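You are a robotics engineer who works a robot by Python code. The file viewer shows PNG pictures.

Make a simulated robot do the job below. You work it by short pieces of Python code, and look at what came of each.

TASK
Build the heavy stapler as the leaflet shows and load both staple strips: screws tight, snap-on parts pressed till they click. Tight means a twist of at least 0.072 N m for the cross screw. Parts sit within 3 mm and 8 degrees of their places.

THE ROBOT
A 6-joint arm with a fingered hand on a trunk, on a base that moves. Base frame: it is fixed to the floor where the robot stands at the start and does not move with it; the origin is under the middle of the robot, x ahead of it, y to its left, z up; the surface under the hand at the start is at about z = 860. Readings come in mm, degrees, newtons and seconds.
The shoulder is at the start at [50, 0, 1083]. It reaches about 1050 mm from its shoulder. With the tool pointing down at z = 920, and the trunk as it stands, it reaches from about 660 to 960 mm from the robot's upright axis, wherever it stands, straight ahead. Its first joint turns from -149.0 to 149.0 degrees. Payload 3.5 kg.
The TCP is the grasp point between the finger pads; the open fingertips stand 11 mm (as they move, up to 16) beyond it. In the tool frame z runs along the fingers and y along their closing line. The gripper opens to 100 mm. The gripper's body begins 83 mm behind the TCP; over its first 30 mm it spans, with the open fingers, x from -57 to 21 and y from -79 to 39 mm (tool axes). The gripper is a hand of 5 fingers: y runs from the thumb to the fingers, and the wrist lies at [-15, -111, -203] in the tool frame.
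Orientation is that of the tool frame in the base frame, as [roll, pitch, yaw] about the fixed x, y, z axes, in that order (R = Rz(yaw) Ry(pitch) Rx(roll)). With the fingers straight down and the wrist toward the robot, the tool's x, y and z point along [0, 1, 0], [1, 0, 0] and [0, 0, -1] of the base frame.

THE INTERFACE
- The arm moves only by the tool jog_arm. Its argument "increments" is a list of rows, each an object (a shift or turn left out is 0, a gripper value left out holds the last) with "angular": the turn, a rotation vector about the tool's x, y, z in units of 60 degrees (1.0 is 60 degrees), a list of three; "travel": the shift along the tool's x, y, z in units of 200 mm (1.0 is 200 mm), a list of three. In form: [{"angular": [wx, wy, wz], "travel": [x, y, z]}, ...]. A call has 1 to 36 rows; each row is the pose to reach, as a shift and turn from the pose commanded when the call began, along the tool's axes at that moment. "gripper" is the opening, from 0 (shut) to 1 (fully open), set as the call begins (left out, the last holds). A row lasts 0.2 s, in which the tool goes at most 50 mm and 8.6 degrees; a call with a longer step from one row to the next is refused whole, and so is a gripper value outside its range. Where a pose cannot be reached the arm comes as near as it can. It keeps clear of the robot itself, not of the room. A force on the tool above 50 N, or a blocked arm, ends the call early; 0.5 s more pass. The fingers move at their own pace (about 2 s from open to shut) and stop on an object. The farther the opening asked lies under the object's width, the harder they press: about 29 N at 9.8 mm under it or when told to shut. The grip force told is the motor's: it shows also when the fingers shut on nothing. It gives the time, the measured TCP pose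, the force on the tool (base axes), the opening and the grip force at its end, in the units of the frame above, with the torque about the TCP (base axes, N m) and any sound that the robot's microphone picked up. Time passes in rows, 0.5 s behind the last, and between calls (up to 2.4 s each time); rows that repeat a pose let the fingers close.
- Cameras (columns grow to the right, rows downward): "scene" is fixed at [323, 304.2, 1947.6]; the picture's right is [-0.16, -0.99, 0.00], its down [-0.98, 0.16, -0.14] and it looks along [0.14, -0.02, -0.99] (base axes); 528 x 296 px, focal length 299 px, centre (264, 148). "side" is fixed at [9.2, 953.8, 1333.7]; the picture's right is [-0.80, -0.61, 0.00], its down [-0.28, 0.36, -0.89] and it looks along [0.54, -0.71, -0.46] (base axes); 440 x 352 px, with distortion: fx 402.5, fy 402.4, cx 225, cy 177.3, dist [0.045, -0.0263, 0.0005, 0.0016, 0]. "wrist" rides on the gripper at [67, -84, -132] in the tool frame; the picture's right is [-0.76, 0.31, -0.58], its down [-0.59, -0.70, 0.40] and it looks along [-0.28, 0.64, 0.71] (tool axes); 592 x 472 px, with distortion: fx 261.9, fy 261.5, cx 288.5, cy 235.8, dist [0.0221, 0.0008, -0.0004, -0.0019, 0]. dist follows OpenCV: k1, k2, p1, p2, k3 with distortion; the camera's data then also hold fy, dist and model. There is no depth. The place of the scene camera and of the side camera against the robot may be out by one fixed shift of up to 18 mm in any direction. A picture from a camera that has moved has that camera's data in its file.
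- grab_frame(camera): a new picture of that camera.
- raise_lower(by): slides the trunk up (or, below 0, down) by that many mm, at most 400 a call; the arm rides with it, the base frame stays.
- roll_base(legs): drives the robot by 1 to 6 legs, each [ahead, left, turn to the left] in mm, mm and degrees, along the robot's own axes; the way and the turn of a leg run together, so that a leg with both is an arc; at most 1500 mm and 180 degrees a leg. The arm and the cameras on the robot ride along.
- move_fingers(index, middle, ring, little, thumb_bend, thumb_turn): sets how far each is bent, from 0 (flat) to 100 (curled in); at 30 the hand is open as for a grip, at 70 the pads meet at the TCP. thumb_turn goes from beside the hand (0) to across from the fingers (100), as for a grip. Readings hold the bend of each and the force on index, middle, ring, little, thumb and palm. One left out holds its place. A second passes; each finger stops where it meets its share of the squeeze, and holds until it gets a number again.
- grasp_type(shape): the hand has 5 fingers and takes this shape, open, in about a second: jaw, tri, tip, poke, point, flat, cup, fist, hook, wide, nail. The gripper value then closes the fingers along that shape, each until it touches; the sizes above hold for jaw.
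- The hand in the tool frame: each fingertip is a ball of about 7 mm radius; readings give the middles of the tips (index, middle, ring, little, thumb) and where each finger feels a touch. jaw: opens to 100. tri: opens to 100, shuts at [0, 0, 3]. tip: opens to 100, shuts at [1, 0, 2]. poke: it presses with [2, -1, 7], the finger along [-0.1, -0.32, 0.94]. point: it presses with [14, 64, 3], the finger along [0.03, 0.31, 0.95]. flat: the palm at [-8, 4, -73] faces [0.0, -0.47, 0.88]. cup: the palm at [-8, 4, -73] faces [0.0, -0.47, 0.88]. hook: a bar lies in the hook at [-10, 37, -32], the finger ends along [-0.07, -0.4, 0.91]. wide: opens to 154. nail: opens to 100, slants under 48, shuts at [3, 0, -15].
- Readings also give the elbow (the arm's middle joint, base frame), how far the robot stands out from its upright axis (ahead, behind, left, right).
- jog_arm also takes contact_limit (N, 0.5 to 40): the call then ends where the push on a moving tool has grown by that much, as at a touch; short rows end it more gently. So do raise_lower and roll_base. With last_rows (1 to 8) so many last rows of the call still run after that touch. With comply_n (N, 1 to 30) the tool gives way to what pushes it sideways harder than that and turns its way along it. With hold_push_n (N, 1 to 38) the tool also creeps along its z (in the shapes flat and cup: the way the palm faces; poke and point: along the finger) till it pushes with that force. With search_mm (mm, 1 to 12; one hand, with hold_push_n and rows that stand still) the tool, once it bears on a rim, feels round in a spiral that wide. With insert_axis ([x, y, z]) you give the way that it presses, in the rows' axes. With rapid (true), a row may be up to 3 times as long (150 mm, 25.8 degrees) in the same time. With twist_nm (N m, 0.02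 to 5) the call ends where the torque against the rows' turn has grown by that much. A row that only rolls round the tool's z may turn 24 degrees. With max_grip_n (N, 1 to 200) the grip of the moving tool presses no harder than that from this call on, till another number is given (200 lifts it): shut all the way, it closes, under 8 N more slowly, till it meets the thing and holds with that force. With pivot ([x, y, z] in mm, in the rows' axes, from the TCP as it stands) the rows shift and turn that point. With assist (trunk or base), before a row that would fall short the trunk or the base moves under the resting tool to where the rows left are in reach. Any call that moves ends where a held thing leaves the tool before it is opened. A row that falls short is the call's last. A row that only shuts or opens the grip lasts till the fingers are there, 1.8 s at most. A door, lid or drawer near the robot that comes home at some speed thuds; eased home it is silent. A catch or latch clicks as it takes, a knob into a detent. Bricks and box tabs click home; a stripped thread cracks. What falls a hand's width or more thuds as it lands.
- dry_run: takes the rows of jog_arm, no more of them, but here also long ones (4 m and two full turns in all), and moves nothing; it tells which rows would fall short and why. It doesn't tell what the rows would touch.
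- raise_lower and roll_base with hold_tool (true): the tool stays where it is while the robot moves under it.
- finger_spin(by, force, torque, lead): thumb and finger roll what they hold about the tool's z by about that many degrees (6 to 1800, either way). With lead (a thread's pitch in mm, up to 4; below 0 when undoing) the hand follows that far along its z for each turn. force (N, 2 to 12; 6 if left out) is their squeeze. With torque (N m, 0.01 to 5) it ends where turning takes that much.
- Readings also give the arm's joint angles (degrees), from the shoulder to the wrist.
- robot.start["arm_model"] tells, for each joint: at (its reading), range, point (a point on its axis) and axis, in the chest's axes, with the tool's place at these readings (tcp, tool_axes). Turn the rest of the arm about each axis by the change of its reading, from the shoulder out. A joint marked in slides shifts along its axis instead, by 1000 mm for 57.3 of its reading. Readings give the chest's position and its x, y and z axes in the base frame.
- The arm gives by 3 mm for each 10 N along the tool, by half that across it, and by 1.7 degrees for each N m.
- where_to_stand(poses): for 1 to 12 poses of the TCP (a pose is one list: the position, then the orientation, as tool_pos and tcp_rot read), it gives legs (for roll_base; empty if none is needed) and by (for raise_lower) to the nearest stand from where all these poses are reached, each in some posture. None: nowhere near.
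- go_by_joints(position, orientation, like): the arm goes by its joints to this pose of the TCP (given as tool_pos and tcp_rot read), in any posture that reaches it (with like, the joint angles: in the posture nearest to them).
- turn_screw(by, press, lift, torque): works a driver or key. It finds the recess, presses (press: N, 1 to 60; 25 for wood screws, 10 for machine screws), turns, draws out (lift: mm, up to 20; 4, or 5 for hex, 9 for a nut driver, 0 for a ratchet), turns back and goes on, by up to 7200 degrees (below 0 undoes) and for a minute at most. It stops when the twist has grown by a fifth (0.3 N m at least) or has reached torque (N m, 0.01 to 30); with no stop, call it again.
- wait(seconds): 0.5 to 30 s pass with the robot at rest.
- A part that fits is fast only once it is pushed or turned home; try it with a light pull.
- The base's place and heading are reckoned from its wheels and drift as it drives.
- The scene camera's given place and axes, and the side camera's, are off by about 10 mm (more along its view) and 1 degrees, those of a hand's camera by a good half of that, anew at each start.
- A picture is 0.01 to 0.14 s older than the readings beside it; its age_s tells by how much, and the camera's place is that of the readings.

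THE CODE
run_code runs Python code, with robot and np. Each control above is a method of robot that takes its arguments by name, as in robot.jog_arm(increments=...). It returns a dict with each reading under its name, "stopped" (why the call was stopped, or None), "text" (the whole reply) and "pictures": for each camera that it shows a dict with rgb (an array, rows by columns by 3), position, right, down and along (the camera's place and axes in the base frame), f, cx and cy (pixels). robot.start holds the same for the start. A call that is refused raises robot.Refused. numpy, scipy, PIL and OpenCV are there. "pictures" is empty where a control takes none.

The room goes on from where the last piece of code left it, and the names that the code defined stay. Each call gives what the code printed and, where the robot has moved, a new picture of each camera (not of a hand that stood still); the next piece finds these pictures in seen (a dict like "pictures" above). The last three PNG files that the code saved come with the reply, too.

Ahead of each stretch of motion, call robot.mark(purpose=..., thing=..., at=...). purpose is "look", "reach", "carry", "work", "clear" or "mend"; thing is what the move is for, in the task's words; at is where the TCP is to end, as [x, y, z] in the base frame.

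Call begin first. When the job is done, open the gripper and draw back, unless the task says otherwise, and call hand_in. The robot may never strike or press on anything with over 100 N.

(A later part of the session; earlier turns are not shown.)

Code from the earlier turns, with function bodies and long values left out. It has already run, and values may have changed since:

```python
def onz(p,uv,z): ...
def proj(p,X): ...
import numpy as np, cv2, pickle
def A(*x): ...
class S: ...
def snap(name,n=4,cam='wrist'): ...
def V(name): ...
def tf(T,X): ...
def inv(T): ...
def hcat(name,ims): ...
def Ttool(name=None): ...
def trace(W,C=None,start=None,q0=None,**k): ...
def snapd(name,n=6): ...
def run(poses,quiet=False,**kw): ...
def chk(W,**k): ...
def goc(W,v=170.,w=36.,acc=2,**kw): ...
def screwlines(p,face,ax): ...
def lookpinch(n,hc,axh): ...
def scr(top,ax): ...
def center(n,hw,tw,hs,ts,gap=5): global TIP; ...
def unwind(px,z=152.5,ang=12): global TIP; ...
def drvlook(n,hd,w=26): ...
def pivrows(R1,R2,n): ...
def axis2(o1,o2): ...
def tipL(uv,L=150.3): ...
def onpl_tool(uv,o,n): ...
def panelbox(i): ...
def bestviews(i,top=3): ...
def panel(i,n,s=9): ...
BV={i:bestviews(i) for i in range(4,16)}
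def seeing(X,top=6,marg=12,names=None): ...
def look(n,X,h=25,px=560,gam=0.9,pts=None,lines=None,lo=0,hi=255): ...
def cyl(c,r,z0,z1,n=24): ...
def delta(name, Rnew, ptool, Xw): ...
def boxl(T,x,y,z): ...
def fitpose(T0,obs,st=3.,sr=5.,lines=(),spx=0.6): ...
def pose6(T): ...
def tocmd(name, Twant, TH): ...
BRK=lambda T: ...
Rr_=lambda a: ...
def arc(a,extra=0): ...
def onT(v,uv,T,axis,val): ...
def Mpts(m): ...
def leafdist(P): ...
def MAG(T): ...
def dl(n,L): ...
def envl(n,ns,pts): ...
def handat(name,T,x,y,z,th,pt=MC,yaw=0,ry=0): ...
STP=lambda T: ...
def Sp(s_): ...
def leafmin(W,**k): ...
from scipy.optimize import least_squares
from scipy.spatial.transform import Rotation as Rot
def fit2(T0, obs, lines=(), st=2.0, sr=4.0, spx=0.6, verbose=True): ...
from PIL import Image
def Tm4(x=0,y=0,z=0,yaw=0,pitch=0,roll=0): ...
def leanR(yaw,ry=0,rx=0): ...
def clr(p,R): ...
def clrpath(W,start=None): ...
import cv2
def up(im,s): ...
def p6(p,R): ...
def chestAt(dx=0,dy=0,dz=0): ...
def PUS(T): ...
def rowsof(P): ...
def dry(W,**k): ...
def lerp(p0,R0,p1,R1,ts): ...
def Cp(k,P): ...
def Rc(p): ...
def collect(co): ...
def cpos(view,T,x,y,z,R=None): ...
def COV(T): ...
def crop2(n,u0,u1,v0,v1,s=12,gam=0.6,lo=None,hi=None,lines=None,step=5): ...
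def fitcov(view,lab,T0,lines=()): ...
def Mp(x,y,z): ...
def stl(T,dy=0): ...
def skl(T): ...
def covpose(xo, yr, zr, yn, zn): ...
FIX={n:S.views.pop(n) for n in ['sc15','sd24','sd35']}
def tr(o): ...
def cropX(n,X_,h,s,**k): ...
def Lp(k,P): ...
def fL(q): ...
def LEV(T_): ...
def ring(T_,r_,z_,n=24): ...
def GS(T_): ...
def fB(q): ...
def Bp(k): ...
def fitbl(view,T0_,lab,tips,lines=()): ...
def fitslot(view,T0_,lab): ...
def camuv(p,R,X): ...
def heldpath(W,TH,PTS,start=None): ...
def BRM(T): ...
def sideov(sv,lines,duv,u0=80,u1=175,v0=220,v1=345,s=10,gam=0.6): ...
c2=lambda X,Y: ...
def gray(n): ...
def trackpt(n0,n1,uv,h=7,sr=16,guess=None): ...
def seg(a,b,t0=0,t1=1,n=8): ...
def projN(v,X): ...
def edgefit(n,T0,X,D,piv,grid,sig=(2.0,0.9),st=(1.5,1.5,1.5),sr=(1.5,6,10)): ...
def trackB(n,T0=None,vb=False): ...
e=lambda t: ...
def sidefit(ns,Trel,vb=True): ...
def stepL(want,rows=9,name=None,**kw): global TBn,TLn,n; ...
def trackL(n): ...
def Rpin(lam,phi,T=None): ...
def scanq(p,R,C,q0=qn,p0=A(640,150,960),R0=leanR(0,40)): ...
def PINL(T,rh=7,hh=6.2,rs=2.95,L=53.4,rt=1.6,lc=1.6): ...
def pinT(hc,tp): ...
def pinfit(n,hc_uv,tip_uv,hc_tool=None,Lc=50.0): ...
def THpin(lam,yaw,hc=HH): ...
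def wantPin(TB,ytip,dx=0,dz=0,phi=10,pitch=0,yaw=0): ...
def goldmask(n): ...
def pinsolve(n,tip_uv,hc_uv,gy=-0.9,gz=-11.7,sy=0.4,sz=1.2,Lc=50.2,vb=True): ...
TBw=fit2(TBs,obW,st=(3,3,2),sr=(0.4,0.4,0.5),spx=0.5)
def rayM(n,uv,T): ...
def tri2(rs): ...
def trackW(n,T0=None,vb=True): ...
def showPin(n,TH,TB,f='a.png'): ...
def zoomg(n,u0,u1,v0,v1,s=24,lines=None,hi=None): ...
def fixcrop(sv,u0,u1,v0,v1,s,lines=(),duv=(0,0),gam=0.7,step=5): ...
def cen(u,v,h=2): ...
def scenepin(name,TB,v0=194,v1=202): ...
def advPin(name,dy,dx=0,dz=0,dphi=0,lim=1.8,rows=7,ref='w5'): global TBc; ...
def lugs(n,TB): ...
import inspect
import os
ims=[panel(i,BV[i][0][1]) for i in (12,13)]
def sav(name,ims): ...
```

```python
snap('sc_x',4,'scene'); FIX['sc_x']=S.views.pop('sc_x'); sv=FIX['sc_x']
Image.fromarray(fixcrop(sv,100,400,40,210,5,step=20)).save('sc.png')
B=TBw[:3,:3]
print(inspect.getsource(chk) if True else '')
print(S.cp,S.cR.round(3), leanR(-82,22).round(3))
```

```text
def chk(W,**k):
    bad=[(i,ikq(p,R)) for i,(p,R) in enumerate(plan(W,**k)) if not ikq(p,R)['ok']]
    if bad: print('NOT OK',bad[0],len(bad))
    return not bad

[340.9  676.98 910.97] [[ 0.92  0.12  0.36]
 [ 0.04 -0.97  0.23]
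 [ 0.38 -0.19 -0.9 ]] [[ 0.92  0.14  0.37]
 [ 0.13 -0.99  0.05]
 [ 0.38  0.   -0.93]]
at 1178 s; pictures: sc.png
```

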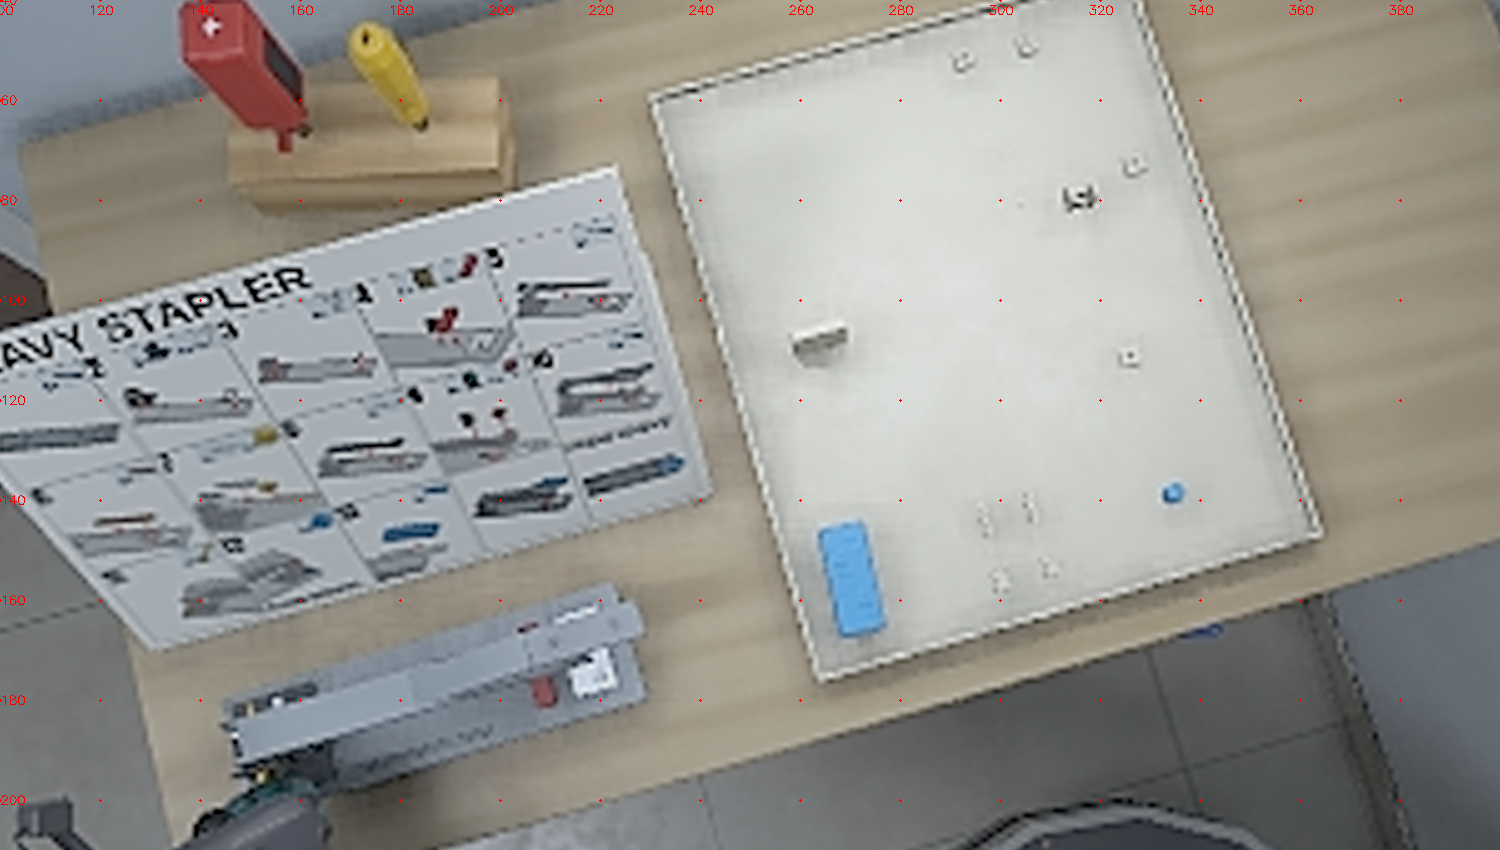

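```python
CAP=A(452.5,20,872.4)
Rcap=leanR(-20,-50)
p0=S.cp.copy(); R0=S.cR.copy()
pb=p0+B@A(0,-16,2)
W=[(pb,R0,60),(pb+A(-5,-15,45),R0),(A(360,565,1015),leanR(-72,10)),(A(438,400,1040),leanR(-55,-8)),(A(460,180,990),leanR(-30,-36)),(A(452.5,20,875)-Rcap[:,2]*35+A(0,0,25),Rcap)]
print(dry(W,v=190,w=38)); print(clrpath(W)); Q=trace(W,v=190,w=38)
W2=W+[(A(450,17,877),Rcap)]
print(dry(W2,v=190,w=38)); Q=trace(W2,v=190,w=38)
def CAPL(T,r=6.7,h=14): return [ring(T,r,0),ring(T,r,h-1.2),ring(T,r-1.2,h)]
Tc=Tm4(452.5,20,865.4)
sav('cap1.png',[cropX(n,CAP,22,11,lines=CAPL(Tc)) for n in ('q4','q7','r2')])
```

```text
every row is in reach
fingertips at the last pose, as now bent (base frame): [[475.0, 43.0, 918.0], [461.0, 83.0, 957.0], [456.0, 80.0, 973.0], [458.0, 79.0, 985.0], [464.0, 48.0, 920.0]]
{'dmin': np.int64(517), 'dmax': np.int64(778), 'wrist': np.int64(221), 'cam': np.int64(145), 'hand': np.int64(115), 'icam': 19, 'n': 25}
n 23 min [ -68.5   76.6    0.     2.   -59.9 -110.2   37.8] max [-23.3  94.8   0.   17.  -29.6 -82.3 159.6] end [-23.3  76.6   0.    2.  -59.9 -82.3  37.8] bad []
every row is in reach
fingertips at the last pose, as now bent (base frame): [[463.0, 15.0, 873.0], [450.0, 55.0, 912.0], [445.0, 52.0, 928.0], [446.0, 51.0, 939.0], [452.0, 20.0, 875.0]]
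n 24 min [ -68.5   71.     0.     1.6  -61.2 -110.1   39.3] max [-20.8  94.9   0.   17.  -29.6 -77.4 159.6] end [-20.8  71.    0.    1.6 -61.2 -77.4  41.5] bad []
at 1182 s; pictures: scene, wrist, side, cap1.png
```

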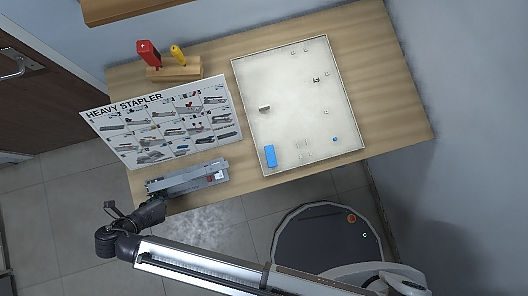

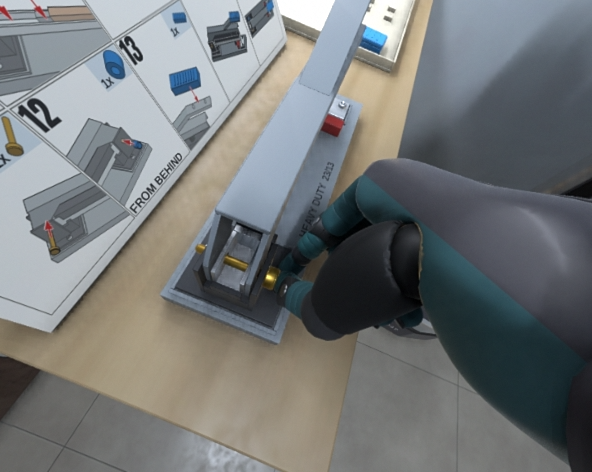

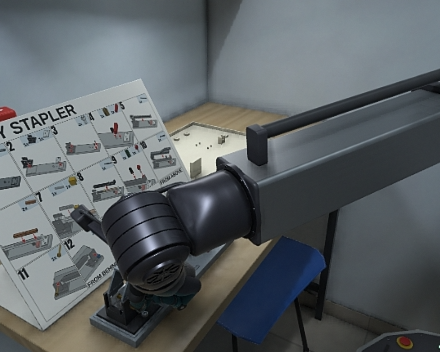

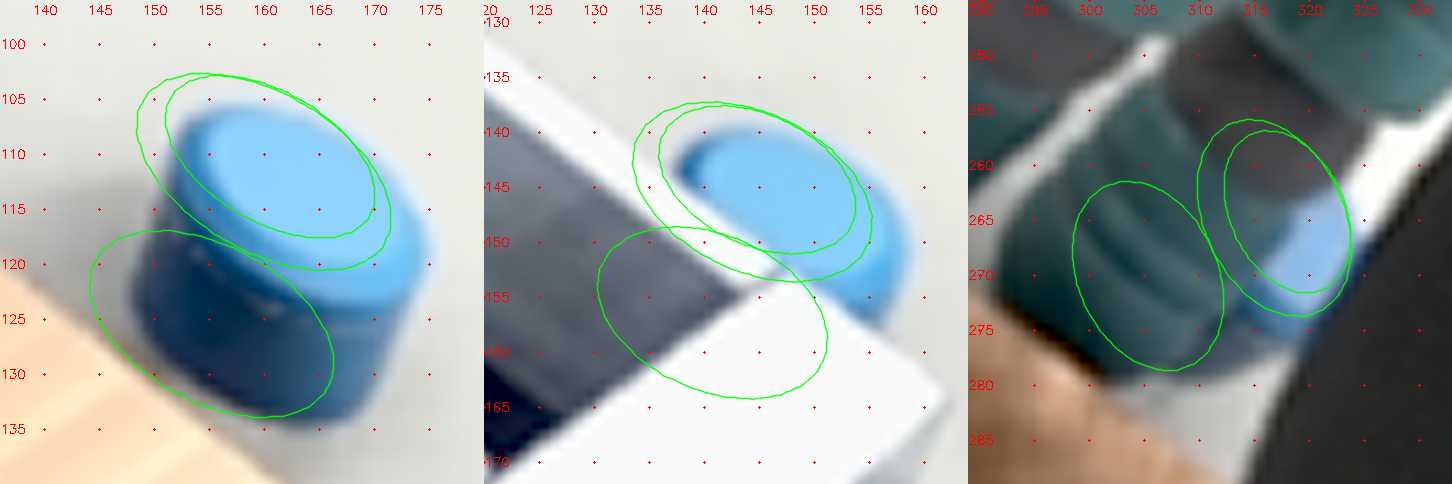

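```python
robot.mark(purpose='clear',thing='hinge pin',at=(pb+A(-5,-15,45)).tolist())
r=goc(W[:2],v=150,w=38)
snapd('x0',3)
robot.mark(purpose='reach',thing='blue cap',at=W[-1][0].tolist())
r=goc(W[2:],v=190,w=38,gripper=0.32,max_grip_n=8)
snapd('x1')
sav('cap1.png',[cropX('x1',CAP,40,10,lines=CAPL(Tc),step=10)])
```

```text
t 1184.5 pos [322.7, 662.5, 955.4] rot [-167.9, -22.4, 2.6] F [-0.7, 0.9, -0.8] T [0.01, 0.01, 0.0] w 16.4 gf 8.2 stop None
    joints allow a turn about the tool's z of: [10.0, -140.0] | stops so far: 1, the hardest at 53 N
    meas-cmd [ 2.66  2.75 -2.4 ] [ 0.04  0.   -0.07] q [-68.4, 87.9, 0.0, 15.8, -29.7, -102.3, 158.2] chest z 1183.6
t 1191.4 pos [464.2, 47.8, 922.6] rot [179.8, 50.1, 69.8] F [-0.3, -0.7, -0.6] T [-0.01, 0.02, -0.03] w 27.2 gf 0.1 stop None
    joints allow a turn about the tool's z of: [60.0, -90.0] | stops so far: 1, the hardest at 53 N
    meas-cmd [2.53 2.61 0.1 ] [-0.14 -0.09 -0.05] q [-23.5, 76.7, 0.0, 2.3, -60.0, -82.6, 37.9] chest z 1182.7
at 1191 s; pictures: scene, wrist, side, cap1.png
```

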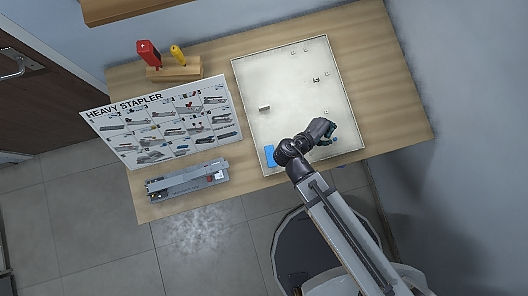

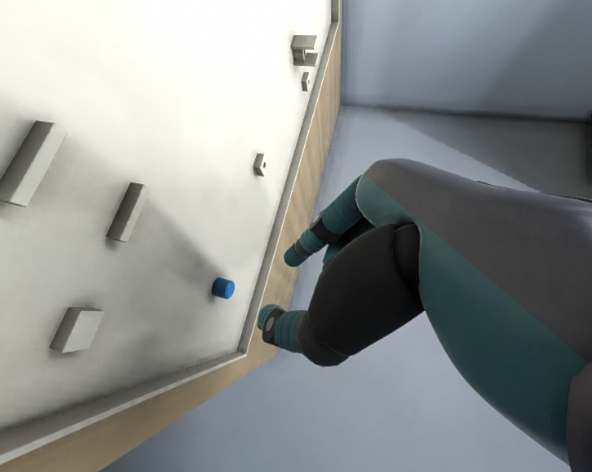

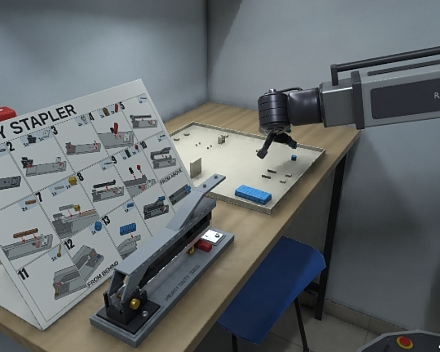

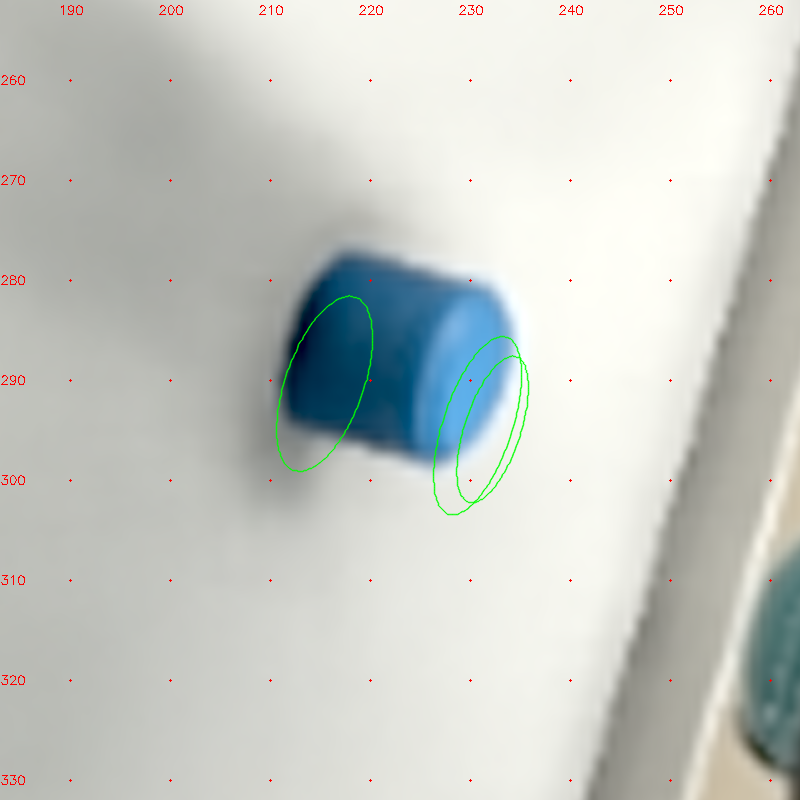

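```python
def bluemask(n,X,h=22,cam=None):
    v=S.views[n] if cam is None else cam; u=proj(V(n) if cam is None else cam,X); im=v['f32'].astype(np.float32)
    u0,v0=int(u[0]-h),int(u[1]-h); c=im[v0:v0+2*h,u0:u0+2*h]; return c,u0,v0
def blue_edge(n,X,h=22,s=6,thr=None):
    c,u0,v0=bluemask(n,X,h)
    # red channel separates the blue cap from the light tray
    big=cv2.warpAffine(c,np.array([[s,0,0],[0,s,0]],np.float32),(2*h*s,2*h*s),flags=cv2.INTER_CUBIC)
    bl=(big[...,2]-big[...,0])/(big.sum(2)/3+20)
    return big,bl,u0,v0,s
big,bl,u0,v0,s=blue_edge('x1',CAP)
print(np.percentile(bl,[5,50,80,90,99]))
def hullres(pv,T,pts,r,h,ch=1.0):
    P=np.concatenate([ring(T,r,0,36),ring(T,r,h-ch,36),ring(T,r-ch,h,36)]); q=proj(pv,P).astype(np.float32)
    H=cv2.convexHull(q); return np.array([cv2.pointPolygonTest(H,(float(a),float(b)),True) for a,b in pts])
def edgepts(n,X,h=22,t=0.28):
    big,bl,u0,v0,s=blue_edge(n,X,h); m=(bl>t).astype(np.uint8)
    cs,_=cv2.findContours(m,cv2.RETR_EXTERNAL,cv2.CHAIN_APPROX_NONE); c=max(cs,key=len)[:,0,:].astype(float)
    return c[::6]/s+[u0,v0]
E1=edgepts('x1',CAP); E4=edgepts('q4',CAP)
for nm,E_ in (('x1',E1),('q4',E4)):
    pv=V(nm)
    f=lambda q: hullres(pv,Tm4(q[0],q[1],865.4),E_,q[2],q[3])
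    s_=least_squares(f,[452.5,20,6.7,13],diff_step=None,x_scale=1,jac=lambda q:np.array([(f(q+d)-f(q-d))/0.2 for d in np.eye(4)*0.1]).T)
    print(nm,s_.x.round(2),np.std(s_.fun).round(2))
    globals()['fit_'+nm]=s_.x
sav('cap1.png',[cropX(n,CAP,22,14,lines=CAPL(Tm4(q[0],q[1],865.4),q[2],q[3])) for n,q in (('x1',fit_x1),('q4',fit_q4))])
```

```text
[-0.04 -0.03  0.17  0.66  0.9 ]
x1 [455.6   21.43   6.49  11.98] 0.15
q4 [453.92  22.41   6.65  11.93] 0.32
at 1191 s; pictures: cap1.png
```

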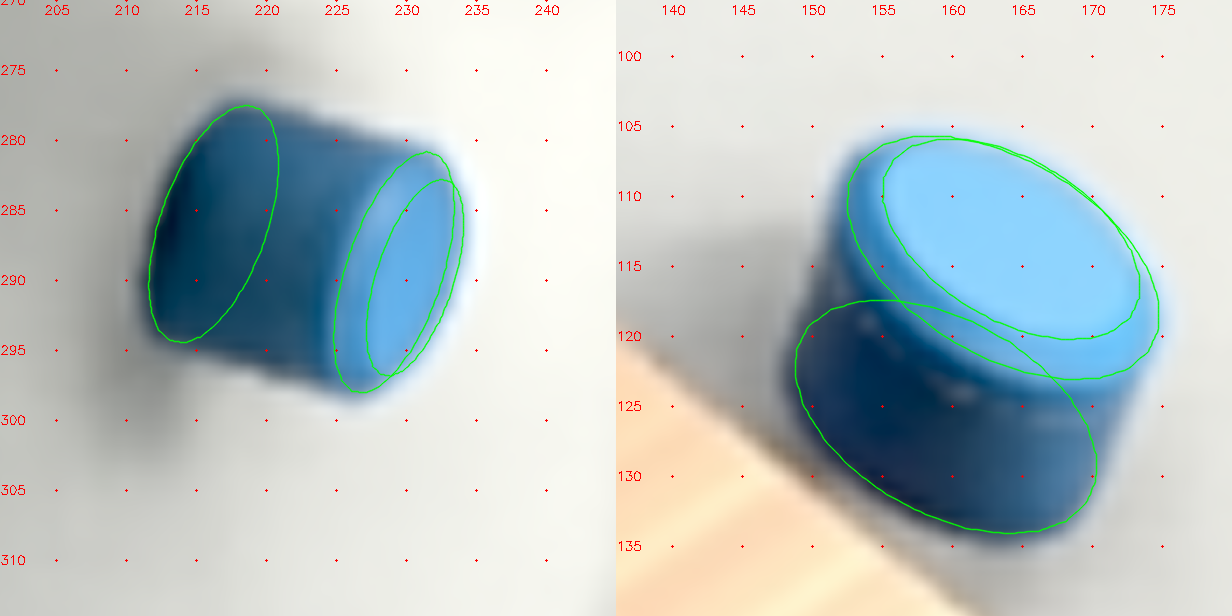

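```python
print(S.last['fingertips'],S.last['bend'])
CAP=A(455.2,21.7,871.5)
pp=delta('x1',Rcap,(1,0,2.8),A(455.2,21.7,865.4+9.3))
print(pp)
W=[(pp+A(0,0,12)-Rcap[:,2]*4,Rcap)]
robot.mark(purpose='reach',thing='blue cap',at=pp.tolist())
r=goc(W,v=80,w=30,gripper=0.27)
snapd('x2'); print(r['fingertips'])
E2=edgepts('x2',CAP)
sav('cap1.png',[cropX('x2',CAP,45,10,lines=CAPL(Tm4(455.6,21.4,865.4),6.5,12),step=10)])
```

```text
[[0.0, 23.3, 4.3], [-7.7, -12.6, -32.3], [-24.0, -16.8, -41.2], [-33.7, -15.6, -49.0], [0.4, -23.6, 2.6]] [55.0, 91.0, 94.0, 96.0, 58.0, 100.0]
[451.84  19.97 877.46]
t 1192.6 pos [455.7, 24.9, 889.7] rot [179.6, 50.1, 69.7] F [-0.2, -0.2, -0.3] T [-0.03, 0.01, -0.01] w 25.6 gf 0.1 stop None
    joints allow a turn about the tool's z of: [60.0, -90.0] | stops so far: 1, the hardest at 53 N
    meas-cmd [ 2.81  2.05 -2.33] [-0.18 -0.21  0.01] q [-21.5, 72.8, 0.0, 1.9, -61.0, -78.9, 40.3] chest z 1182.7
[[-0.7, 19.9, 4.0], [-7.7, -12.6, -32.3], [-24.0, -16.8, -41.2], [-33.7, -15.6, -49.0], [0.7, -22.0, 2.1]]
at 1193 s; pictures: scene, wrist, side, cap1.png
```

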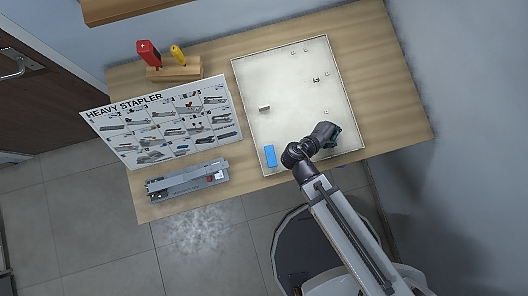

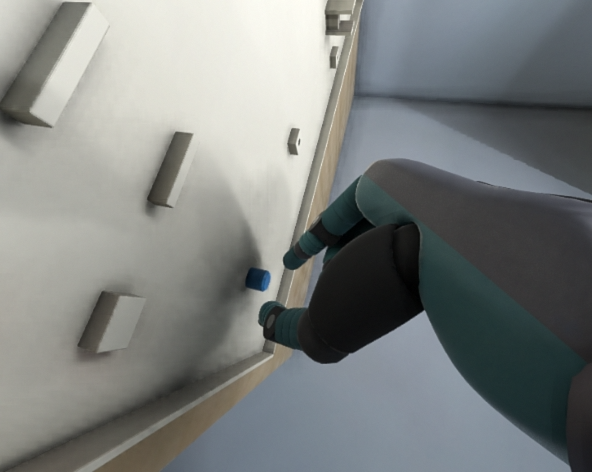

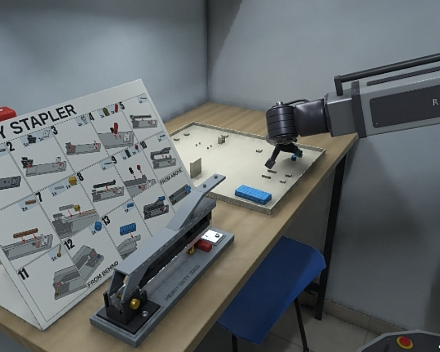

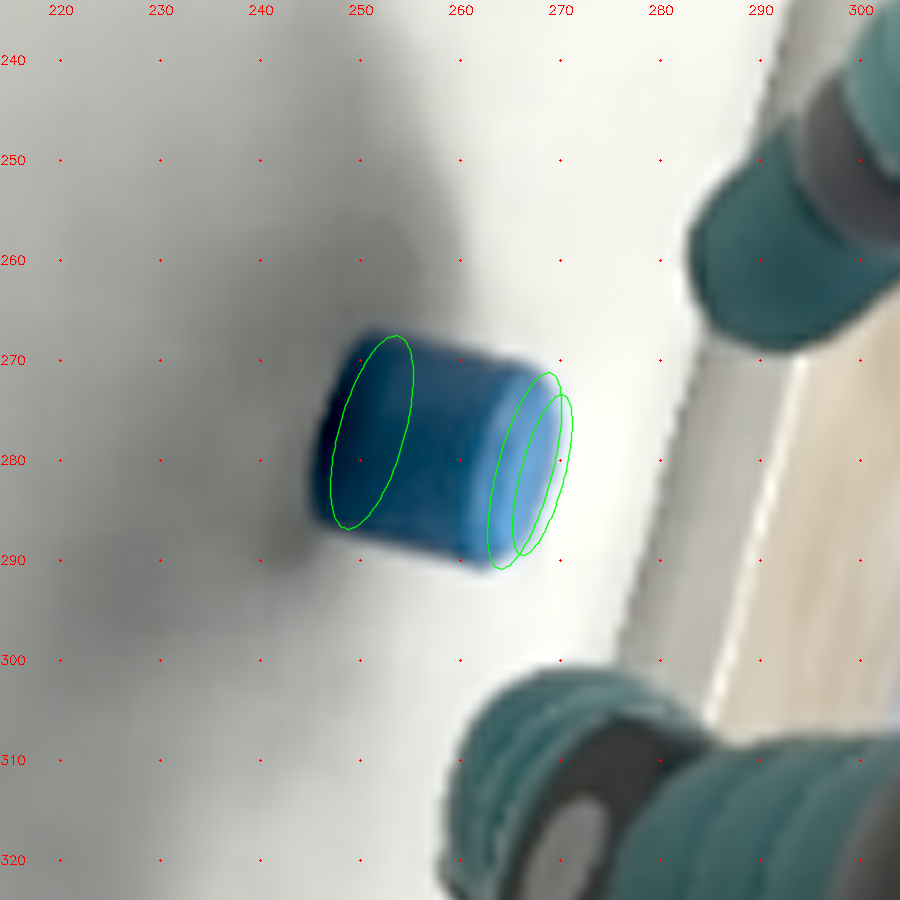

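```python
def numjac(f,n,h=0.1): return lambda q:np.array([(f(q+d)-f(q-d))/(2*h) for d in np.eye(n)*h]).T
E2=edgepts('x2',CAP,h=16)
V1,V2=V('x1'),V('x2')
f=lambda q: np.r_[hullres(V1,Tm4(*q[:3]),E1,q[3],q[4]),hullres(V2,Tm4(*q[:3]),E2,q[3],q[4])]
s_=least_squares(f,[455,21,865.4,6.7,12],jac=numjac(f,5)); q=s_.x; print(q.round(2),np.std(s_.fun))
print('in tool',tf(inv(Ttool('x2')),q[:3]+A(0,0,9)))
f2=lambda q: hullres(V2,Tm4(*q[:3]),E2,6.6,12)
for z in (863,864,865,866,867):
    g=lambda q: hullres(V2,Tm4(q[0],q[1],z),E2,q[2],q[3]); s2=least_squares(g,[455,21,6.7,12],jac=numjac(g,4)); print(z,s2.x.round(2),np.std(s2.fun).round(2))
sav('cap1.png',[cropX(n,CAP,22,14,lines=CAPL(Tm4(*q[:3]),q[3],q[4])) for n in ('x1','x2')])
```

```text
[456.49  15.4  862.25   6.64  12.49] 0.24680991695713778
in tool [ 8.3   2.88 19.2 ]
863 [456.17  17.83   6.51  12.39] 0.14
864 [455.66  20.58   6.4   12.19] 0.14
865 [455.15  23.32   6.3   11.99] 0.14
866 [454.64  26.07   6.19  11.8 ] 0.14
867 [454.13  28.81   6.08  11.6 ] 0.14
at 1193 s; pictures: cap1.png
```

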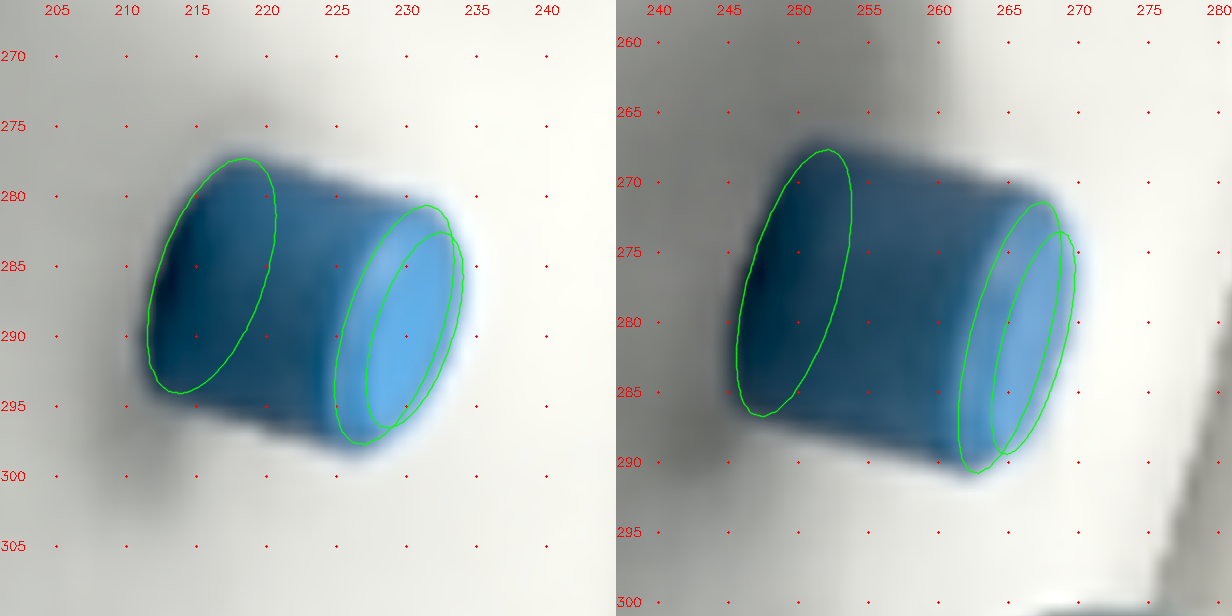

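```python
sav('cap1.png',[np.clip(S.views[n]['f32'],0,255).astype(np.uint8) for n in ('r1','r4','q3')])
for n in ('q3','q4','r1','r2','r4','x1','x2'): print(n,np.round(V(n)['position'],1),S.views[n]['tp'].round(1))
print(list(S.views.keys())[-150:])
```

```text
q3 [ 533.3 -116.5 1038.2] [581.7 -18.2 912. ]
q4 [ 520.9 -114.3 1014.1] [578.6 -24.3 887. ]
r1 [ 381.4  -95.6 1047.6] [436.4  -5.8 918.9]
r2 [ 377.3  -97.6 1005.9] [435.9  -8.3 877.7]
r4 [ 384.8  -82.8 1074.9] [443.2   6.6 946.9]
x1 [433.7 208.6 956.6] [464.2  47.8 922.6]
x2 [424.9 185.5 924.1] [455.7  24.9 889.7]
['q14', 'q14s', 'q14c', 'q15', 'q15s', 'q15c', 'q16', 'q16s', 'q16c', 'q17', 'q17s', 'q17c', 'q18', 'q18s', 'q19', 'q19s', 'r0', 'r0s', 'r1', 'r2', 'r3', 'r4', 'r5', 'r5s', 'r6', 'r6s', 'r7', 'r7s', 'r8', 'r8s', 'r9', 'r10', 'r11', 'r12', 'r13', 'r13s', 'r14', 'r15', 'r16', 'r17', 's0', 's1', 's2', 's3', 's4', 's5', 's6', 's7', 's8', 's9', 's10', 's11', 's12', 's13', 's14', 's15', 's16', 's17', 's18', 's19', 's20', 's21', 's22', 's23', 's24', 's25', 's26', 's27', 's28', 's29', 's30', 's31', 's32', 's33', 's34', 's35', 's36', 's37', 's38', 't10', 't11', 't12', 't13', 't14', 't15', 't16', 't17', 't18', 't19', 't20', 't21', 't22', 't23', 'u0', 'u1', 'u2', 'u3', 'u4', 'u5', 'u6', 'u7', 'u8', 'u90', 'u91', 'u92', 'u93', 'u10', 'u11', 'u120', 'u121', 'u13', 'u14', 'u15', 'u16', 'v1', 'v2', 'v3', 'v4', 'v5', 'v6', 'v7', 'v8', 'v9', 'v10', 'v11', 'v12', 'v13', 'v14', 'v15', 'v16', 'v17', 'v18', 'w1', 'w2', 'w3', 'w4', 'w5', 'w6', 'w7', 'w8', 'w9', 'w10', 'w11', 'w12', 'w13', 'w14', 'w15', 'x0', 'x1', 'x2']
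at 1193 s; pictures: cap1.png
```

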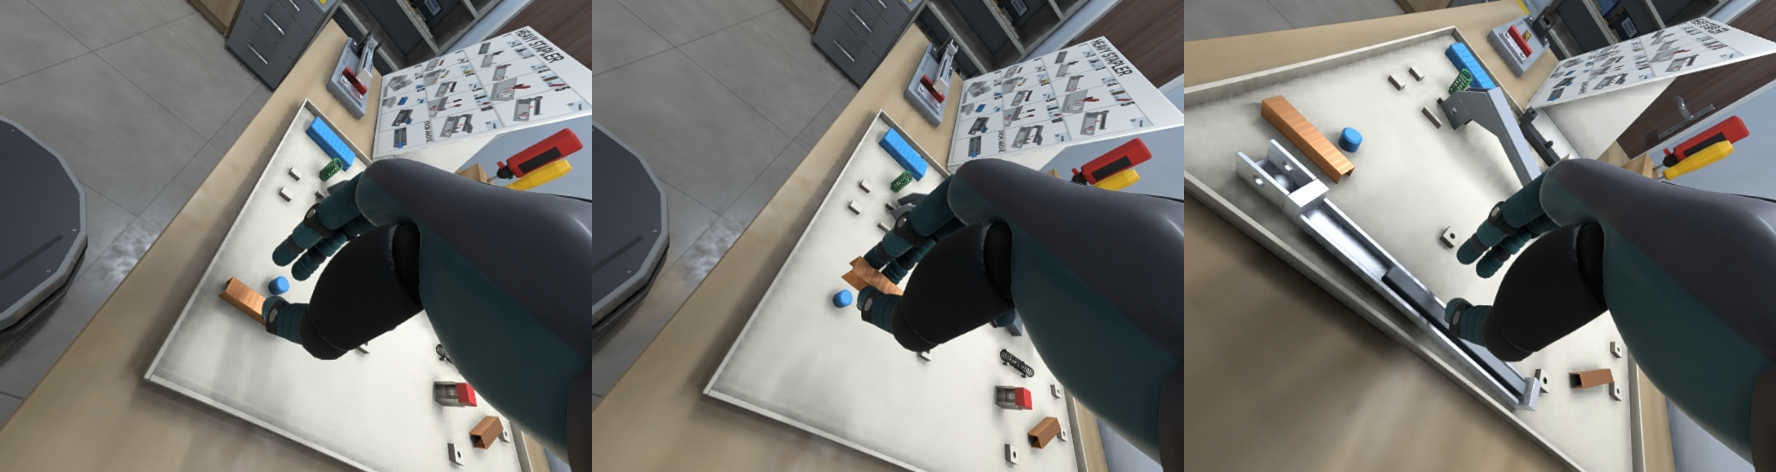

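```python
for nm in ('r1','r4','q3'):
    E_=edgepts(nm,A(454,21,871),h=14); pv=V(nm); globals()['E_'+nm]=E_
    f=lambda q: hullres(pv,Tm4(q[0],q[1],865.4),E_,q[2],q[3])
    s_=least_squares(f,[454,21,6.7,12],jac=numjac(f,4)); print(nm,s_.x.round(2),np.std(s_.fun).round(2))
print(onz(V('r1'),(146,379),874),onz(V('r4'),(111,393),874),onz(V('x1'),(246,356),874),onz(V('x2'),(272,351),874))
sav('cap1.png',[crop2('r1',265,325,160,215,s=12),crop2('r4',245,305,172,227,s=12)])
sav('cap2.png',[crop2('x1',40,160,170,360,s=5,step=10),crop2('x2',70,210,120,360,s=4,step=10),crop2('r1',135,165,362,392,s=12),crop2('x2',258,288,335,365,s=12)])
```

```text
r1 [453.48  21.08   6.38  11.82] 0.46
r4 [454.71  22.12   6.64  11.48] 0.3
q3 [454.66  21.26   6.52  11.78] 0.38
[408.28 -78.42 874.  ] [408.35 -77.32 874.  ] [407.03 -85.53 874.  ] [412.43 -72.06 874.  ]
at 1193 s; pictures: cap1.png, cap2.png
```

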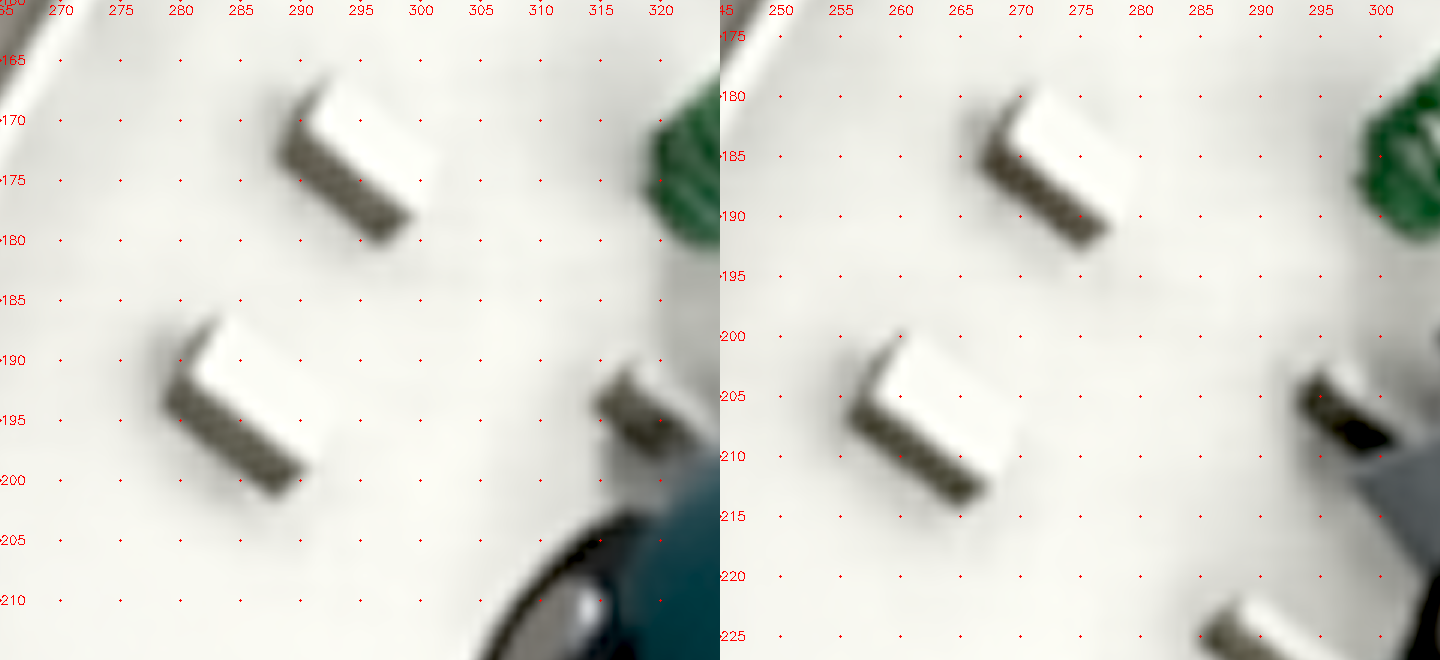

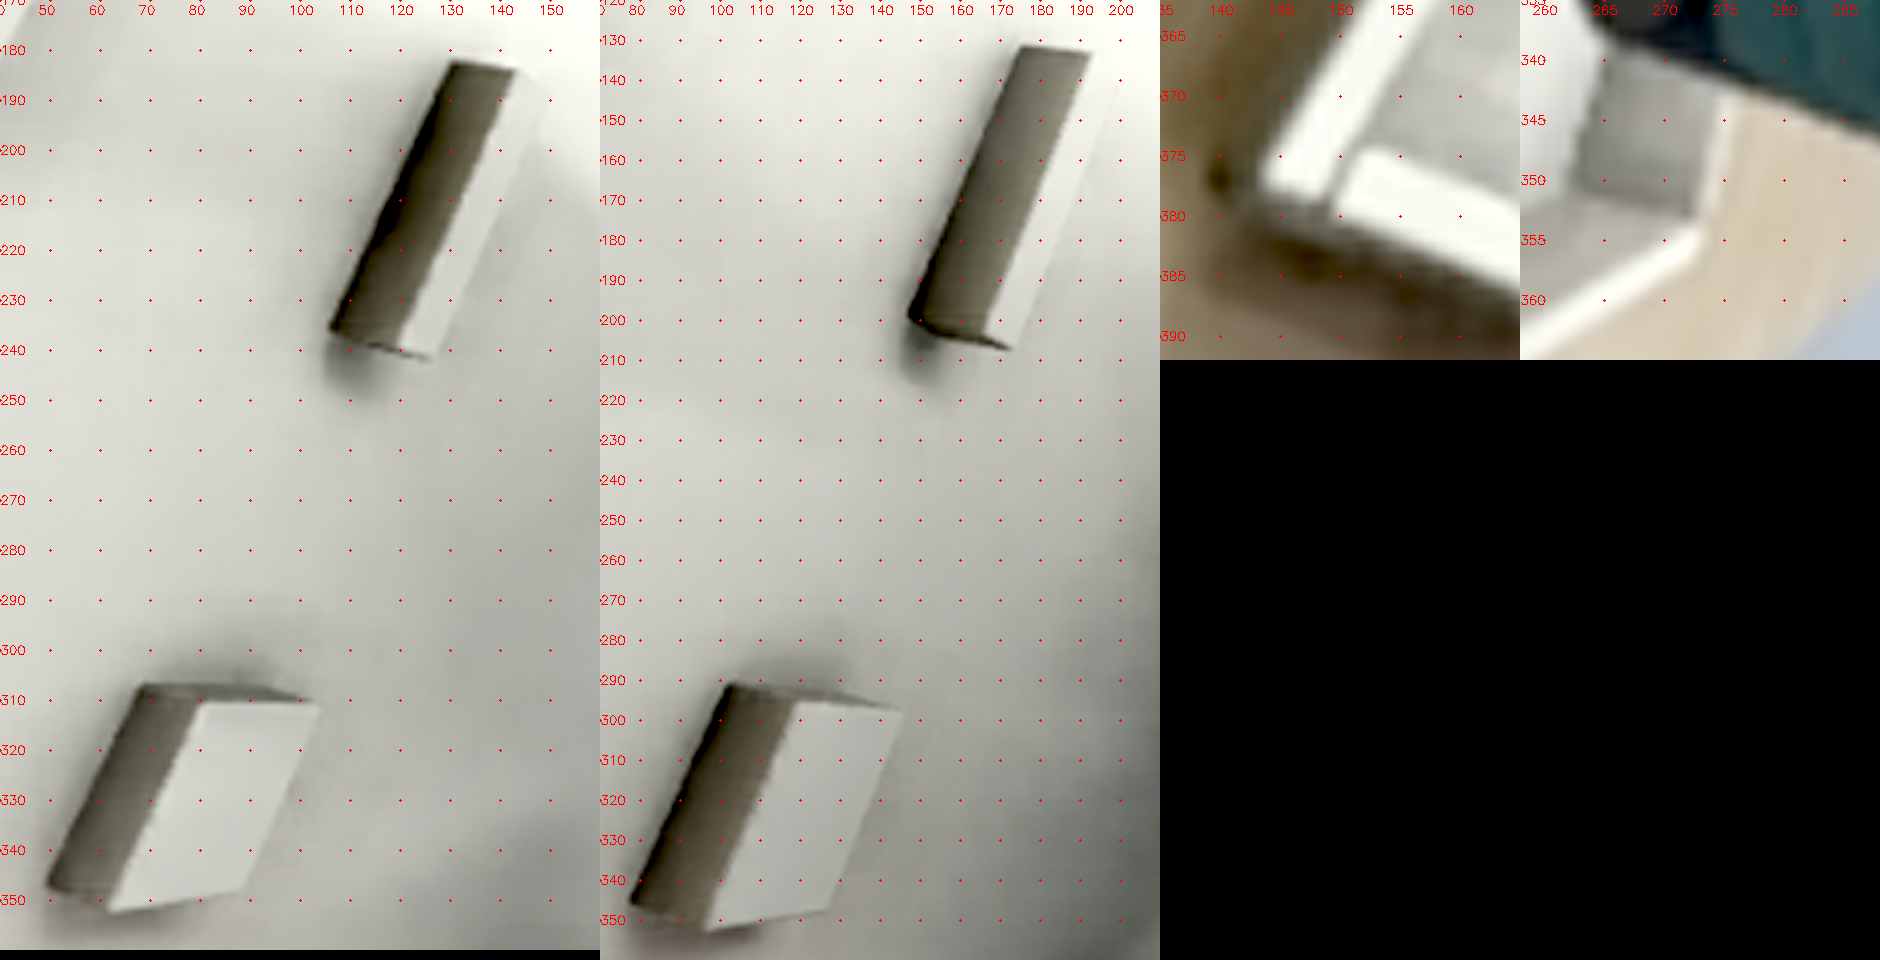

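```python
def pert(pv,d):
    p=dict(pv); Rr=Rot.from_rotvec(np.radians(d[3:])).as_matrix()
    p['position']=np.array(pv['position'])+d[:3]
    for k in('right','down','along'): p[k]=Rr@np.array(pv[k])
    return p
names=['r1','r4','x1','x2']; VV={n:V(n) for n in names}; EE={'r1':E_r1,'r4':E_r4,'x1':E1,'x2':E2}
ob={'r1':[((-1,-1,1),(280.8,191.0)),((1,-1,1),(290.3,199.2)),((-1,1,1),(283.6,186.3)),((-1,-1,0),(278.6,193.6)),((1,-1,0),(287.9,201.6))],
    'r4':[((-1,-1,1),(257.8,204.8)),((1,-1,1),(267.3,212.5)),((-1,1,1),(260.6,199.6)),((-1,-1,0),(255.6,206.9)),((1,-1,0),(265,214.4))],
    'x2':[((1,1,1),(119,295.5)),((1,-1,1),(145.5,297.2)),((-1,-1,1),(126.5,347)),((-1,1,1),(96.3,352.7)),((1,1,0),(101.8,290.8)),((-1,1,0),(77.5,346))],
    'x1':[((1,1,1),(80,310.3)),((1,-1,1),(103.7,310.7)),((-1,-1,1),(88,347.8)),((-1,1,1),(62,352.5)),((1,1,0),(68,306.8)),((-1,1,0),(49.3,347))]}
def fb(q):
    r=[]; Tb=Tm4(q[0],q[1],865.4,q[2]); hx,hy,hz=q[3:6]; Tc_=Tm4(q[6],q[7],865.4)
    for i,n in enumerate(names):
        d=q[10+6*i:16+6*i]; pv=pert(VV[n],d)
        for s3,uv in ob[n]: r+=list((proj(pv,tf(Tb,A(s3[0]*hx,s3[1]*hy,s3[2]*hz)))-uv)/0.5)
        r+=list(hullres(pv,Tc_,EE[n][::3],q[8],q[9])/0.8)
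        r+=list(d[:3]/(1.0 if n[0]=='r' else 2.5))+list(d[3:]/0.3)
    return np.array(r)
q0=np.r_[420,125,6.7,6,4,5,454.5,21.5,6.6,12,np.zeros(24)]
s_=least_squares(fb,q0,jac=numjac(fb,34,0.05)); q=s_.x; print(q[:10].round(2)); print(q[10:].reshape(4,6).round(2)); print(np.std(s_.fun))
for i,n in ((2,'x1'),(3,'x2')):
    pv=pert(VV[n],q[10+6*i:16+6*i]); X=A(q[6],q[7],865.4); Y=(X-pv['position'])@Rc(pv); Xv=np.array(VV[n]['position'])+Rc(VV[n])@Y
    print(n,'cap base as seen in this view',Xv.round(2))
cov=np.linalg.inv(s_.jac.T@s_.jac); print(np.sqrt(np.diag(cov))[[6,7,28,29,30]].round(2))
```

```text
[416.9  118.64   8.37   6.81   4.74   5.46 454.89  22.14   6.43  11.98]
[[ 0.3   0.3   0.13  0.17 -0.15 -0.2 ]
 [-0.01 -0.2   0.12  0.12  0.01 -0.13]
 [-0.78 -0.35 -0.27  0.05  0.03  0.06]
 [-1.   -0.29  0.05 -0.18 -0.14  0.15]]
0.45808142785328954
x1 cap base as seen in this view [455.52  22.39 865.85]
x2 cap base as seen in this view [455.33  22.54 864.78]
[0.99 0.9  1.07 1.34 0.69]
at 1193 s; pictures: none, as the robot has not moved
```

```python
pp=delta('x2',Rcap,(1,0.5,2.8),A(455.3,22.5,864.8+9.3)); print(pp,S.cp)
robot.mark(purpose='reach',thing='blue cap',at=pp.tolist())
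p0=S.cp.copy(); p1=pp+A(0,0,4)
poses=lerp(p0,Rcap,p1,Rcap,[0.35,0.7,1.0])+[(pp+A(0,0,z),Rcap) for z in (2.8,1.8,1.0,0.2,-0.6,-1.4,-2.2)]
r=run(poses,contact_limit=2.0,gripper=0.23)
print(r['fingertips'],r['finger forces'],r.get('touch'))
snapd('x3')
sav('cap1.png',[cropX('x3',CAP,45,10,lines=CAPL(Tm4(455.3,22.5,864.8),6.5,12),step=10)])
```

```text
[451.28  21.69 878.77] [452.89  22.85 892.03]
t 1196.1 pos [454.5, 24.4, 876.1] rot [179.8, 50.1, 69.8] F [0.7, -1.1, 1.2] T [-0.03, 0.03, 0.0] w 22.7 gf 0.0 stop stopped in row 10: the force on the tool changed by as much as was asked; the commanded pose now lies on the row's line, as far along as the tool got
    touch: [-, -, -, -, [3.4, -21.3, 11.9]] | joints allow a turn about the tool's z of: [60.0, -90.0] | stops so far: 1, the hardest at 53 N | stopped in row 10: the force on the tool changed by as much as was asked; the commanded pose now lies on the row's line, as far along as the tool got
    meas-cmd [ 3.   3.  -2.2] [-0.14 -0.09 -0.05] q [-21.5, 71.2, 0.0, 2.0, -61.2, -78.1, 41.8] chest z 1182.7
[[-0.7, 19.1, 3.5], [-9.8, -10.9, -31.9], [-23.9, -15.8, -41.3], [-33.0, -16.1, -48.3], [0.3, -20.2, 3.3]] [0.0, 0.0, 0.1, 0.0, 1.2, 0.1] [None, None, None, None, [3.4, -21.3, 11.9]]
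at 1196 s; pictures: scene, wrist, side, cap1.png
```

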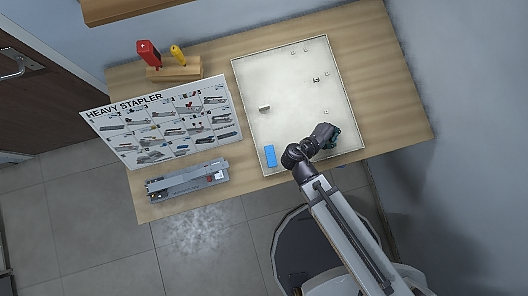

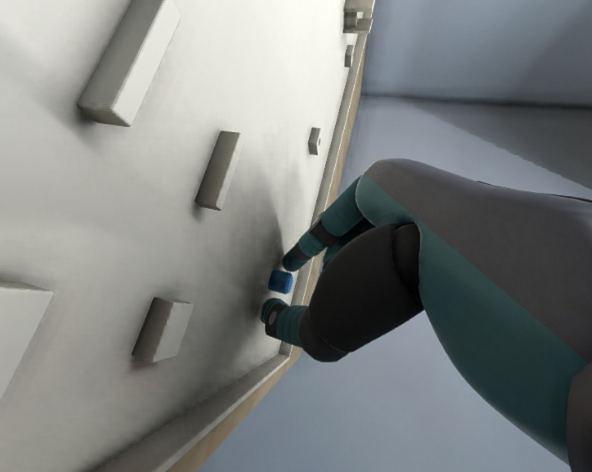

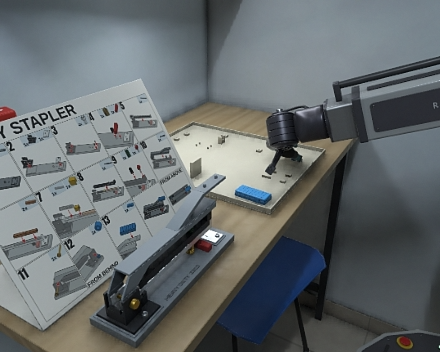

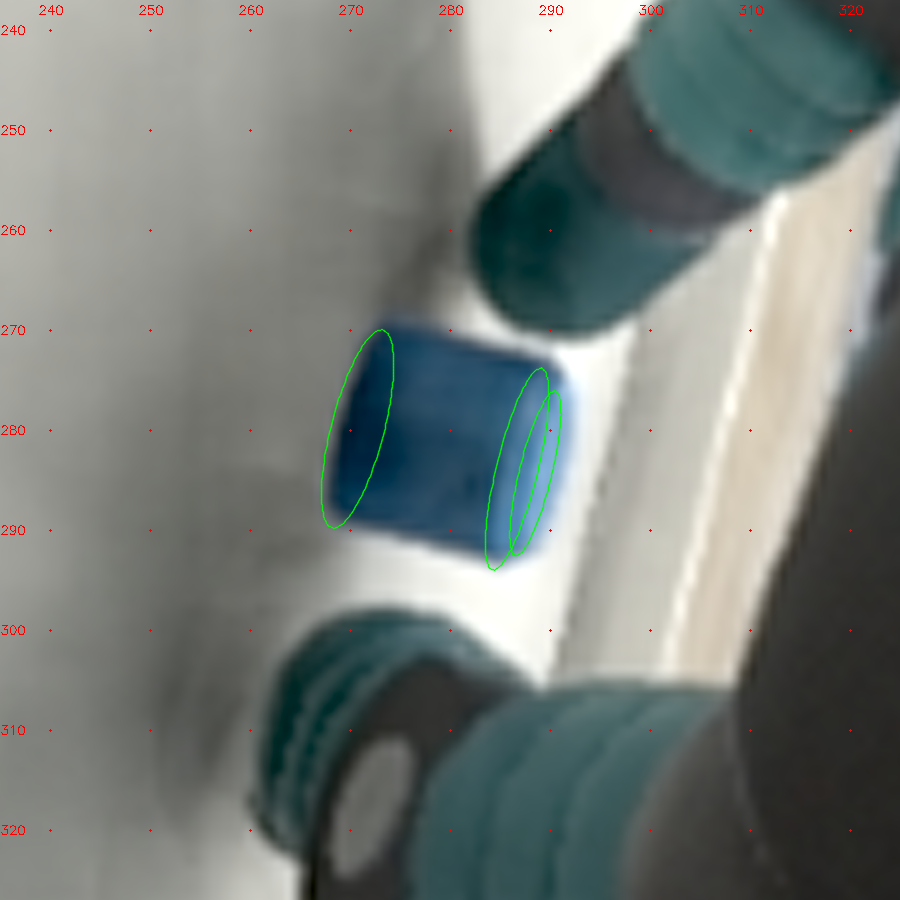

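```python
E3=edgepts('x3',CAP,h=15); V3=V('x3')
Tt=Ttool('x3'); zf=tf(Tt,A(3.4,-21.3,11.9))[2]; print('floor by touch',zf)
for z in (zf-0.5,zf,zf+0.5):
    g=lambda q: hullres(V3,Tm4(q[0],q[1],z),E3,q[2],q[3]); s2=least_squares(g,[455,22,6.5,12],jac=numjac(g,4)); print(round(z,1),s2.x.round(2),np.std(s2.fun).round(2),tf(inv(Tt),A(s2.x[0],s2.x[1],z+8)).round(1))
```

```text
floor by touch 865.2921760348634
864.8 [456.43  20.23   6.4   12.14] 0.21 [-0.4  2.4  4.9]
865.3 [456.07  22.06   6.33  12.01] 0.21 [0.2 1.5 3.3]
865.8 [455.7   23.89   6.26  11.87] 0.21 [0.9 0.5 1.8]
at 1196 s; pictures: none, as the robot has not moved
```

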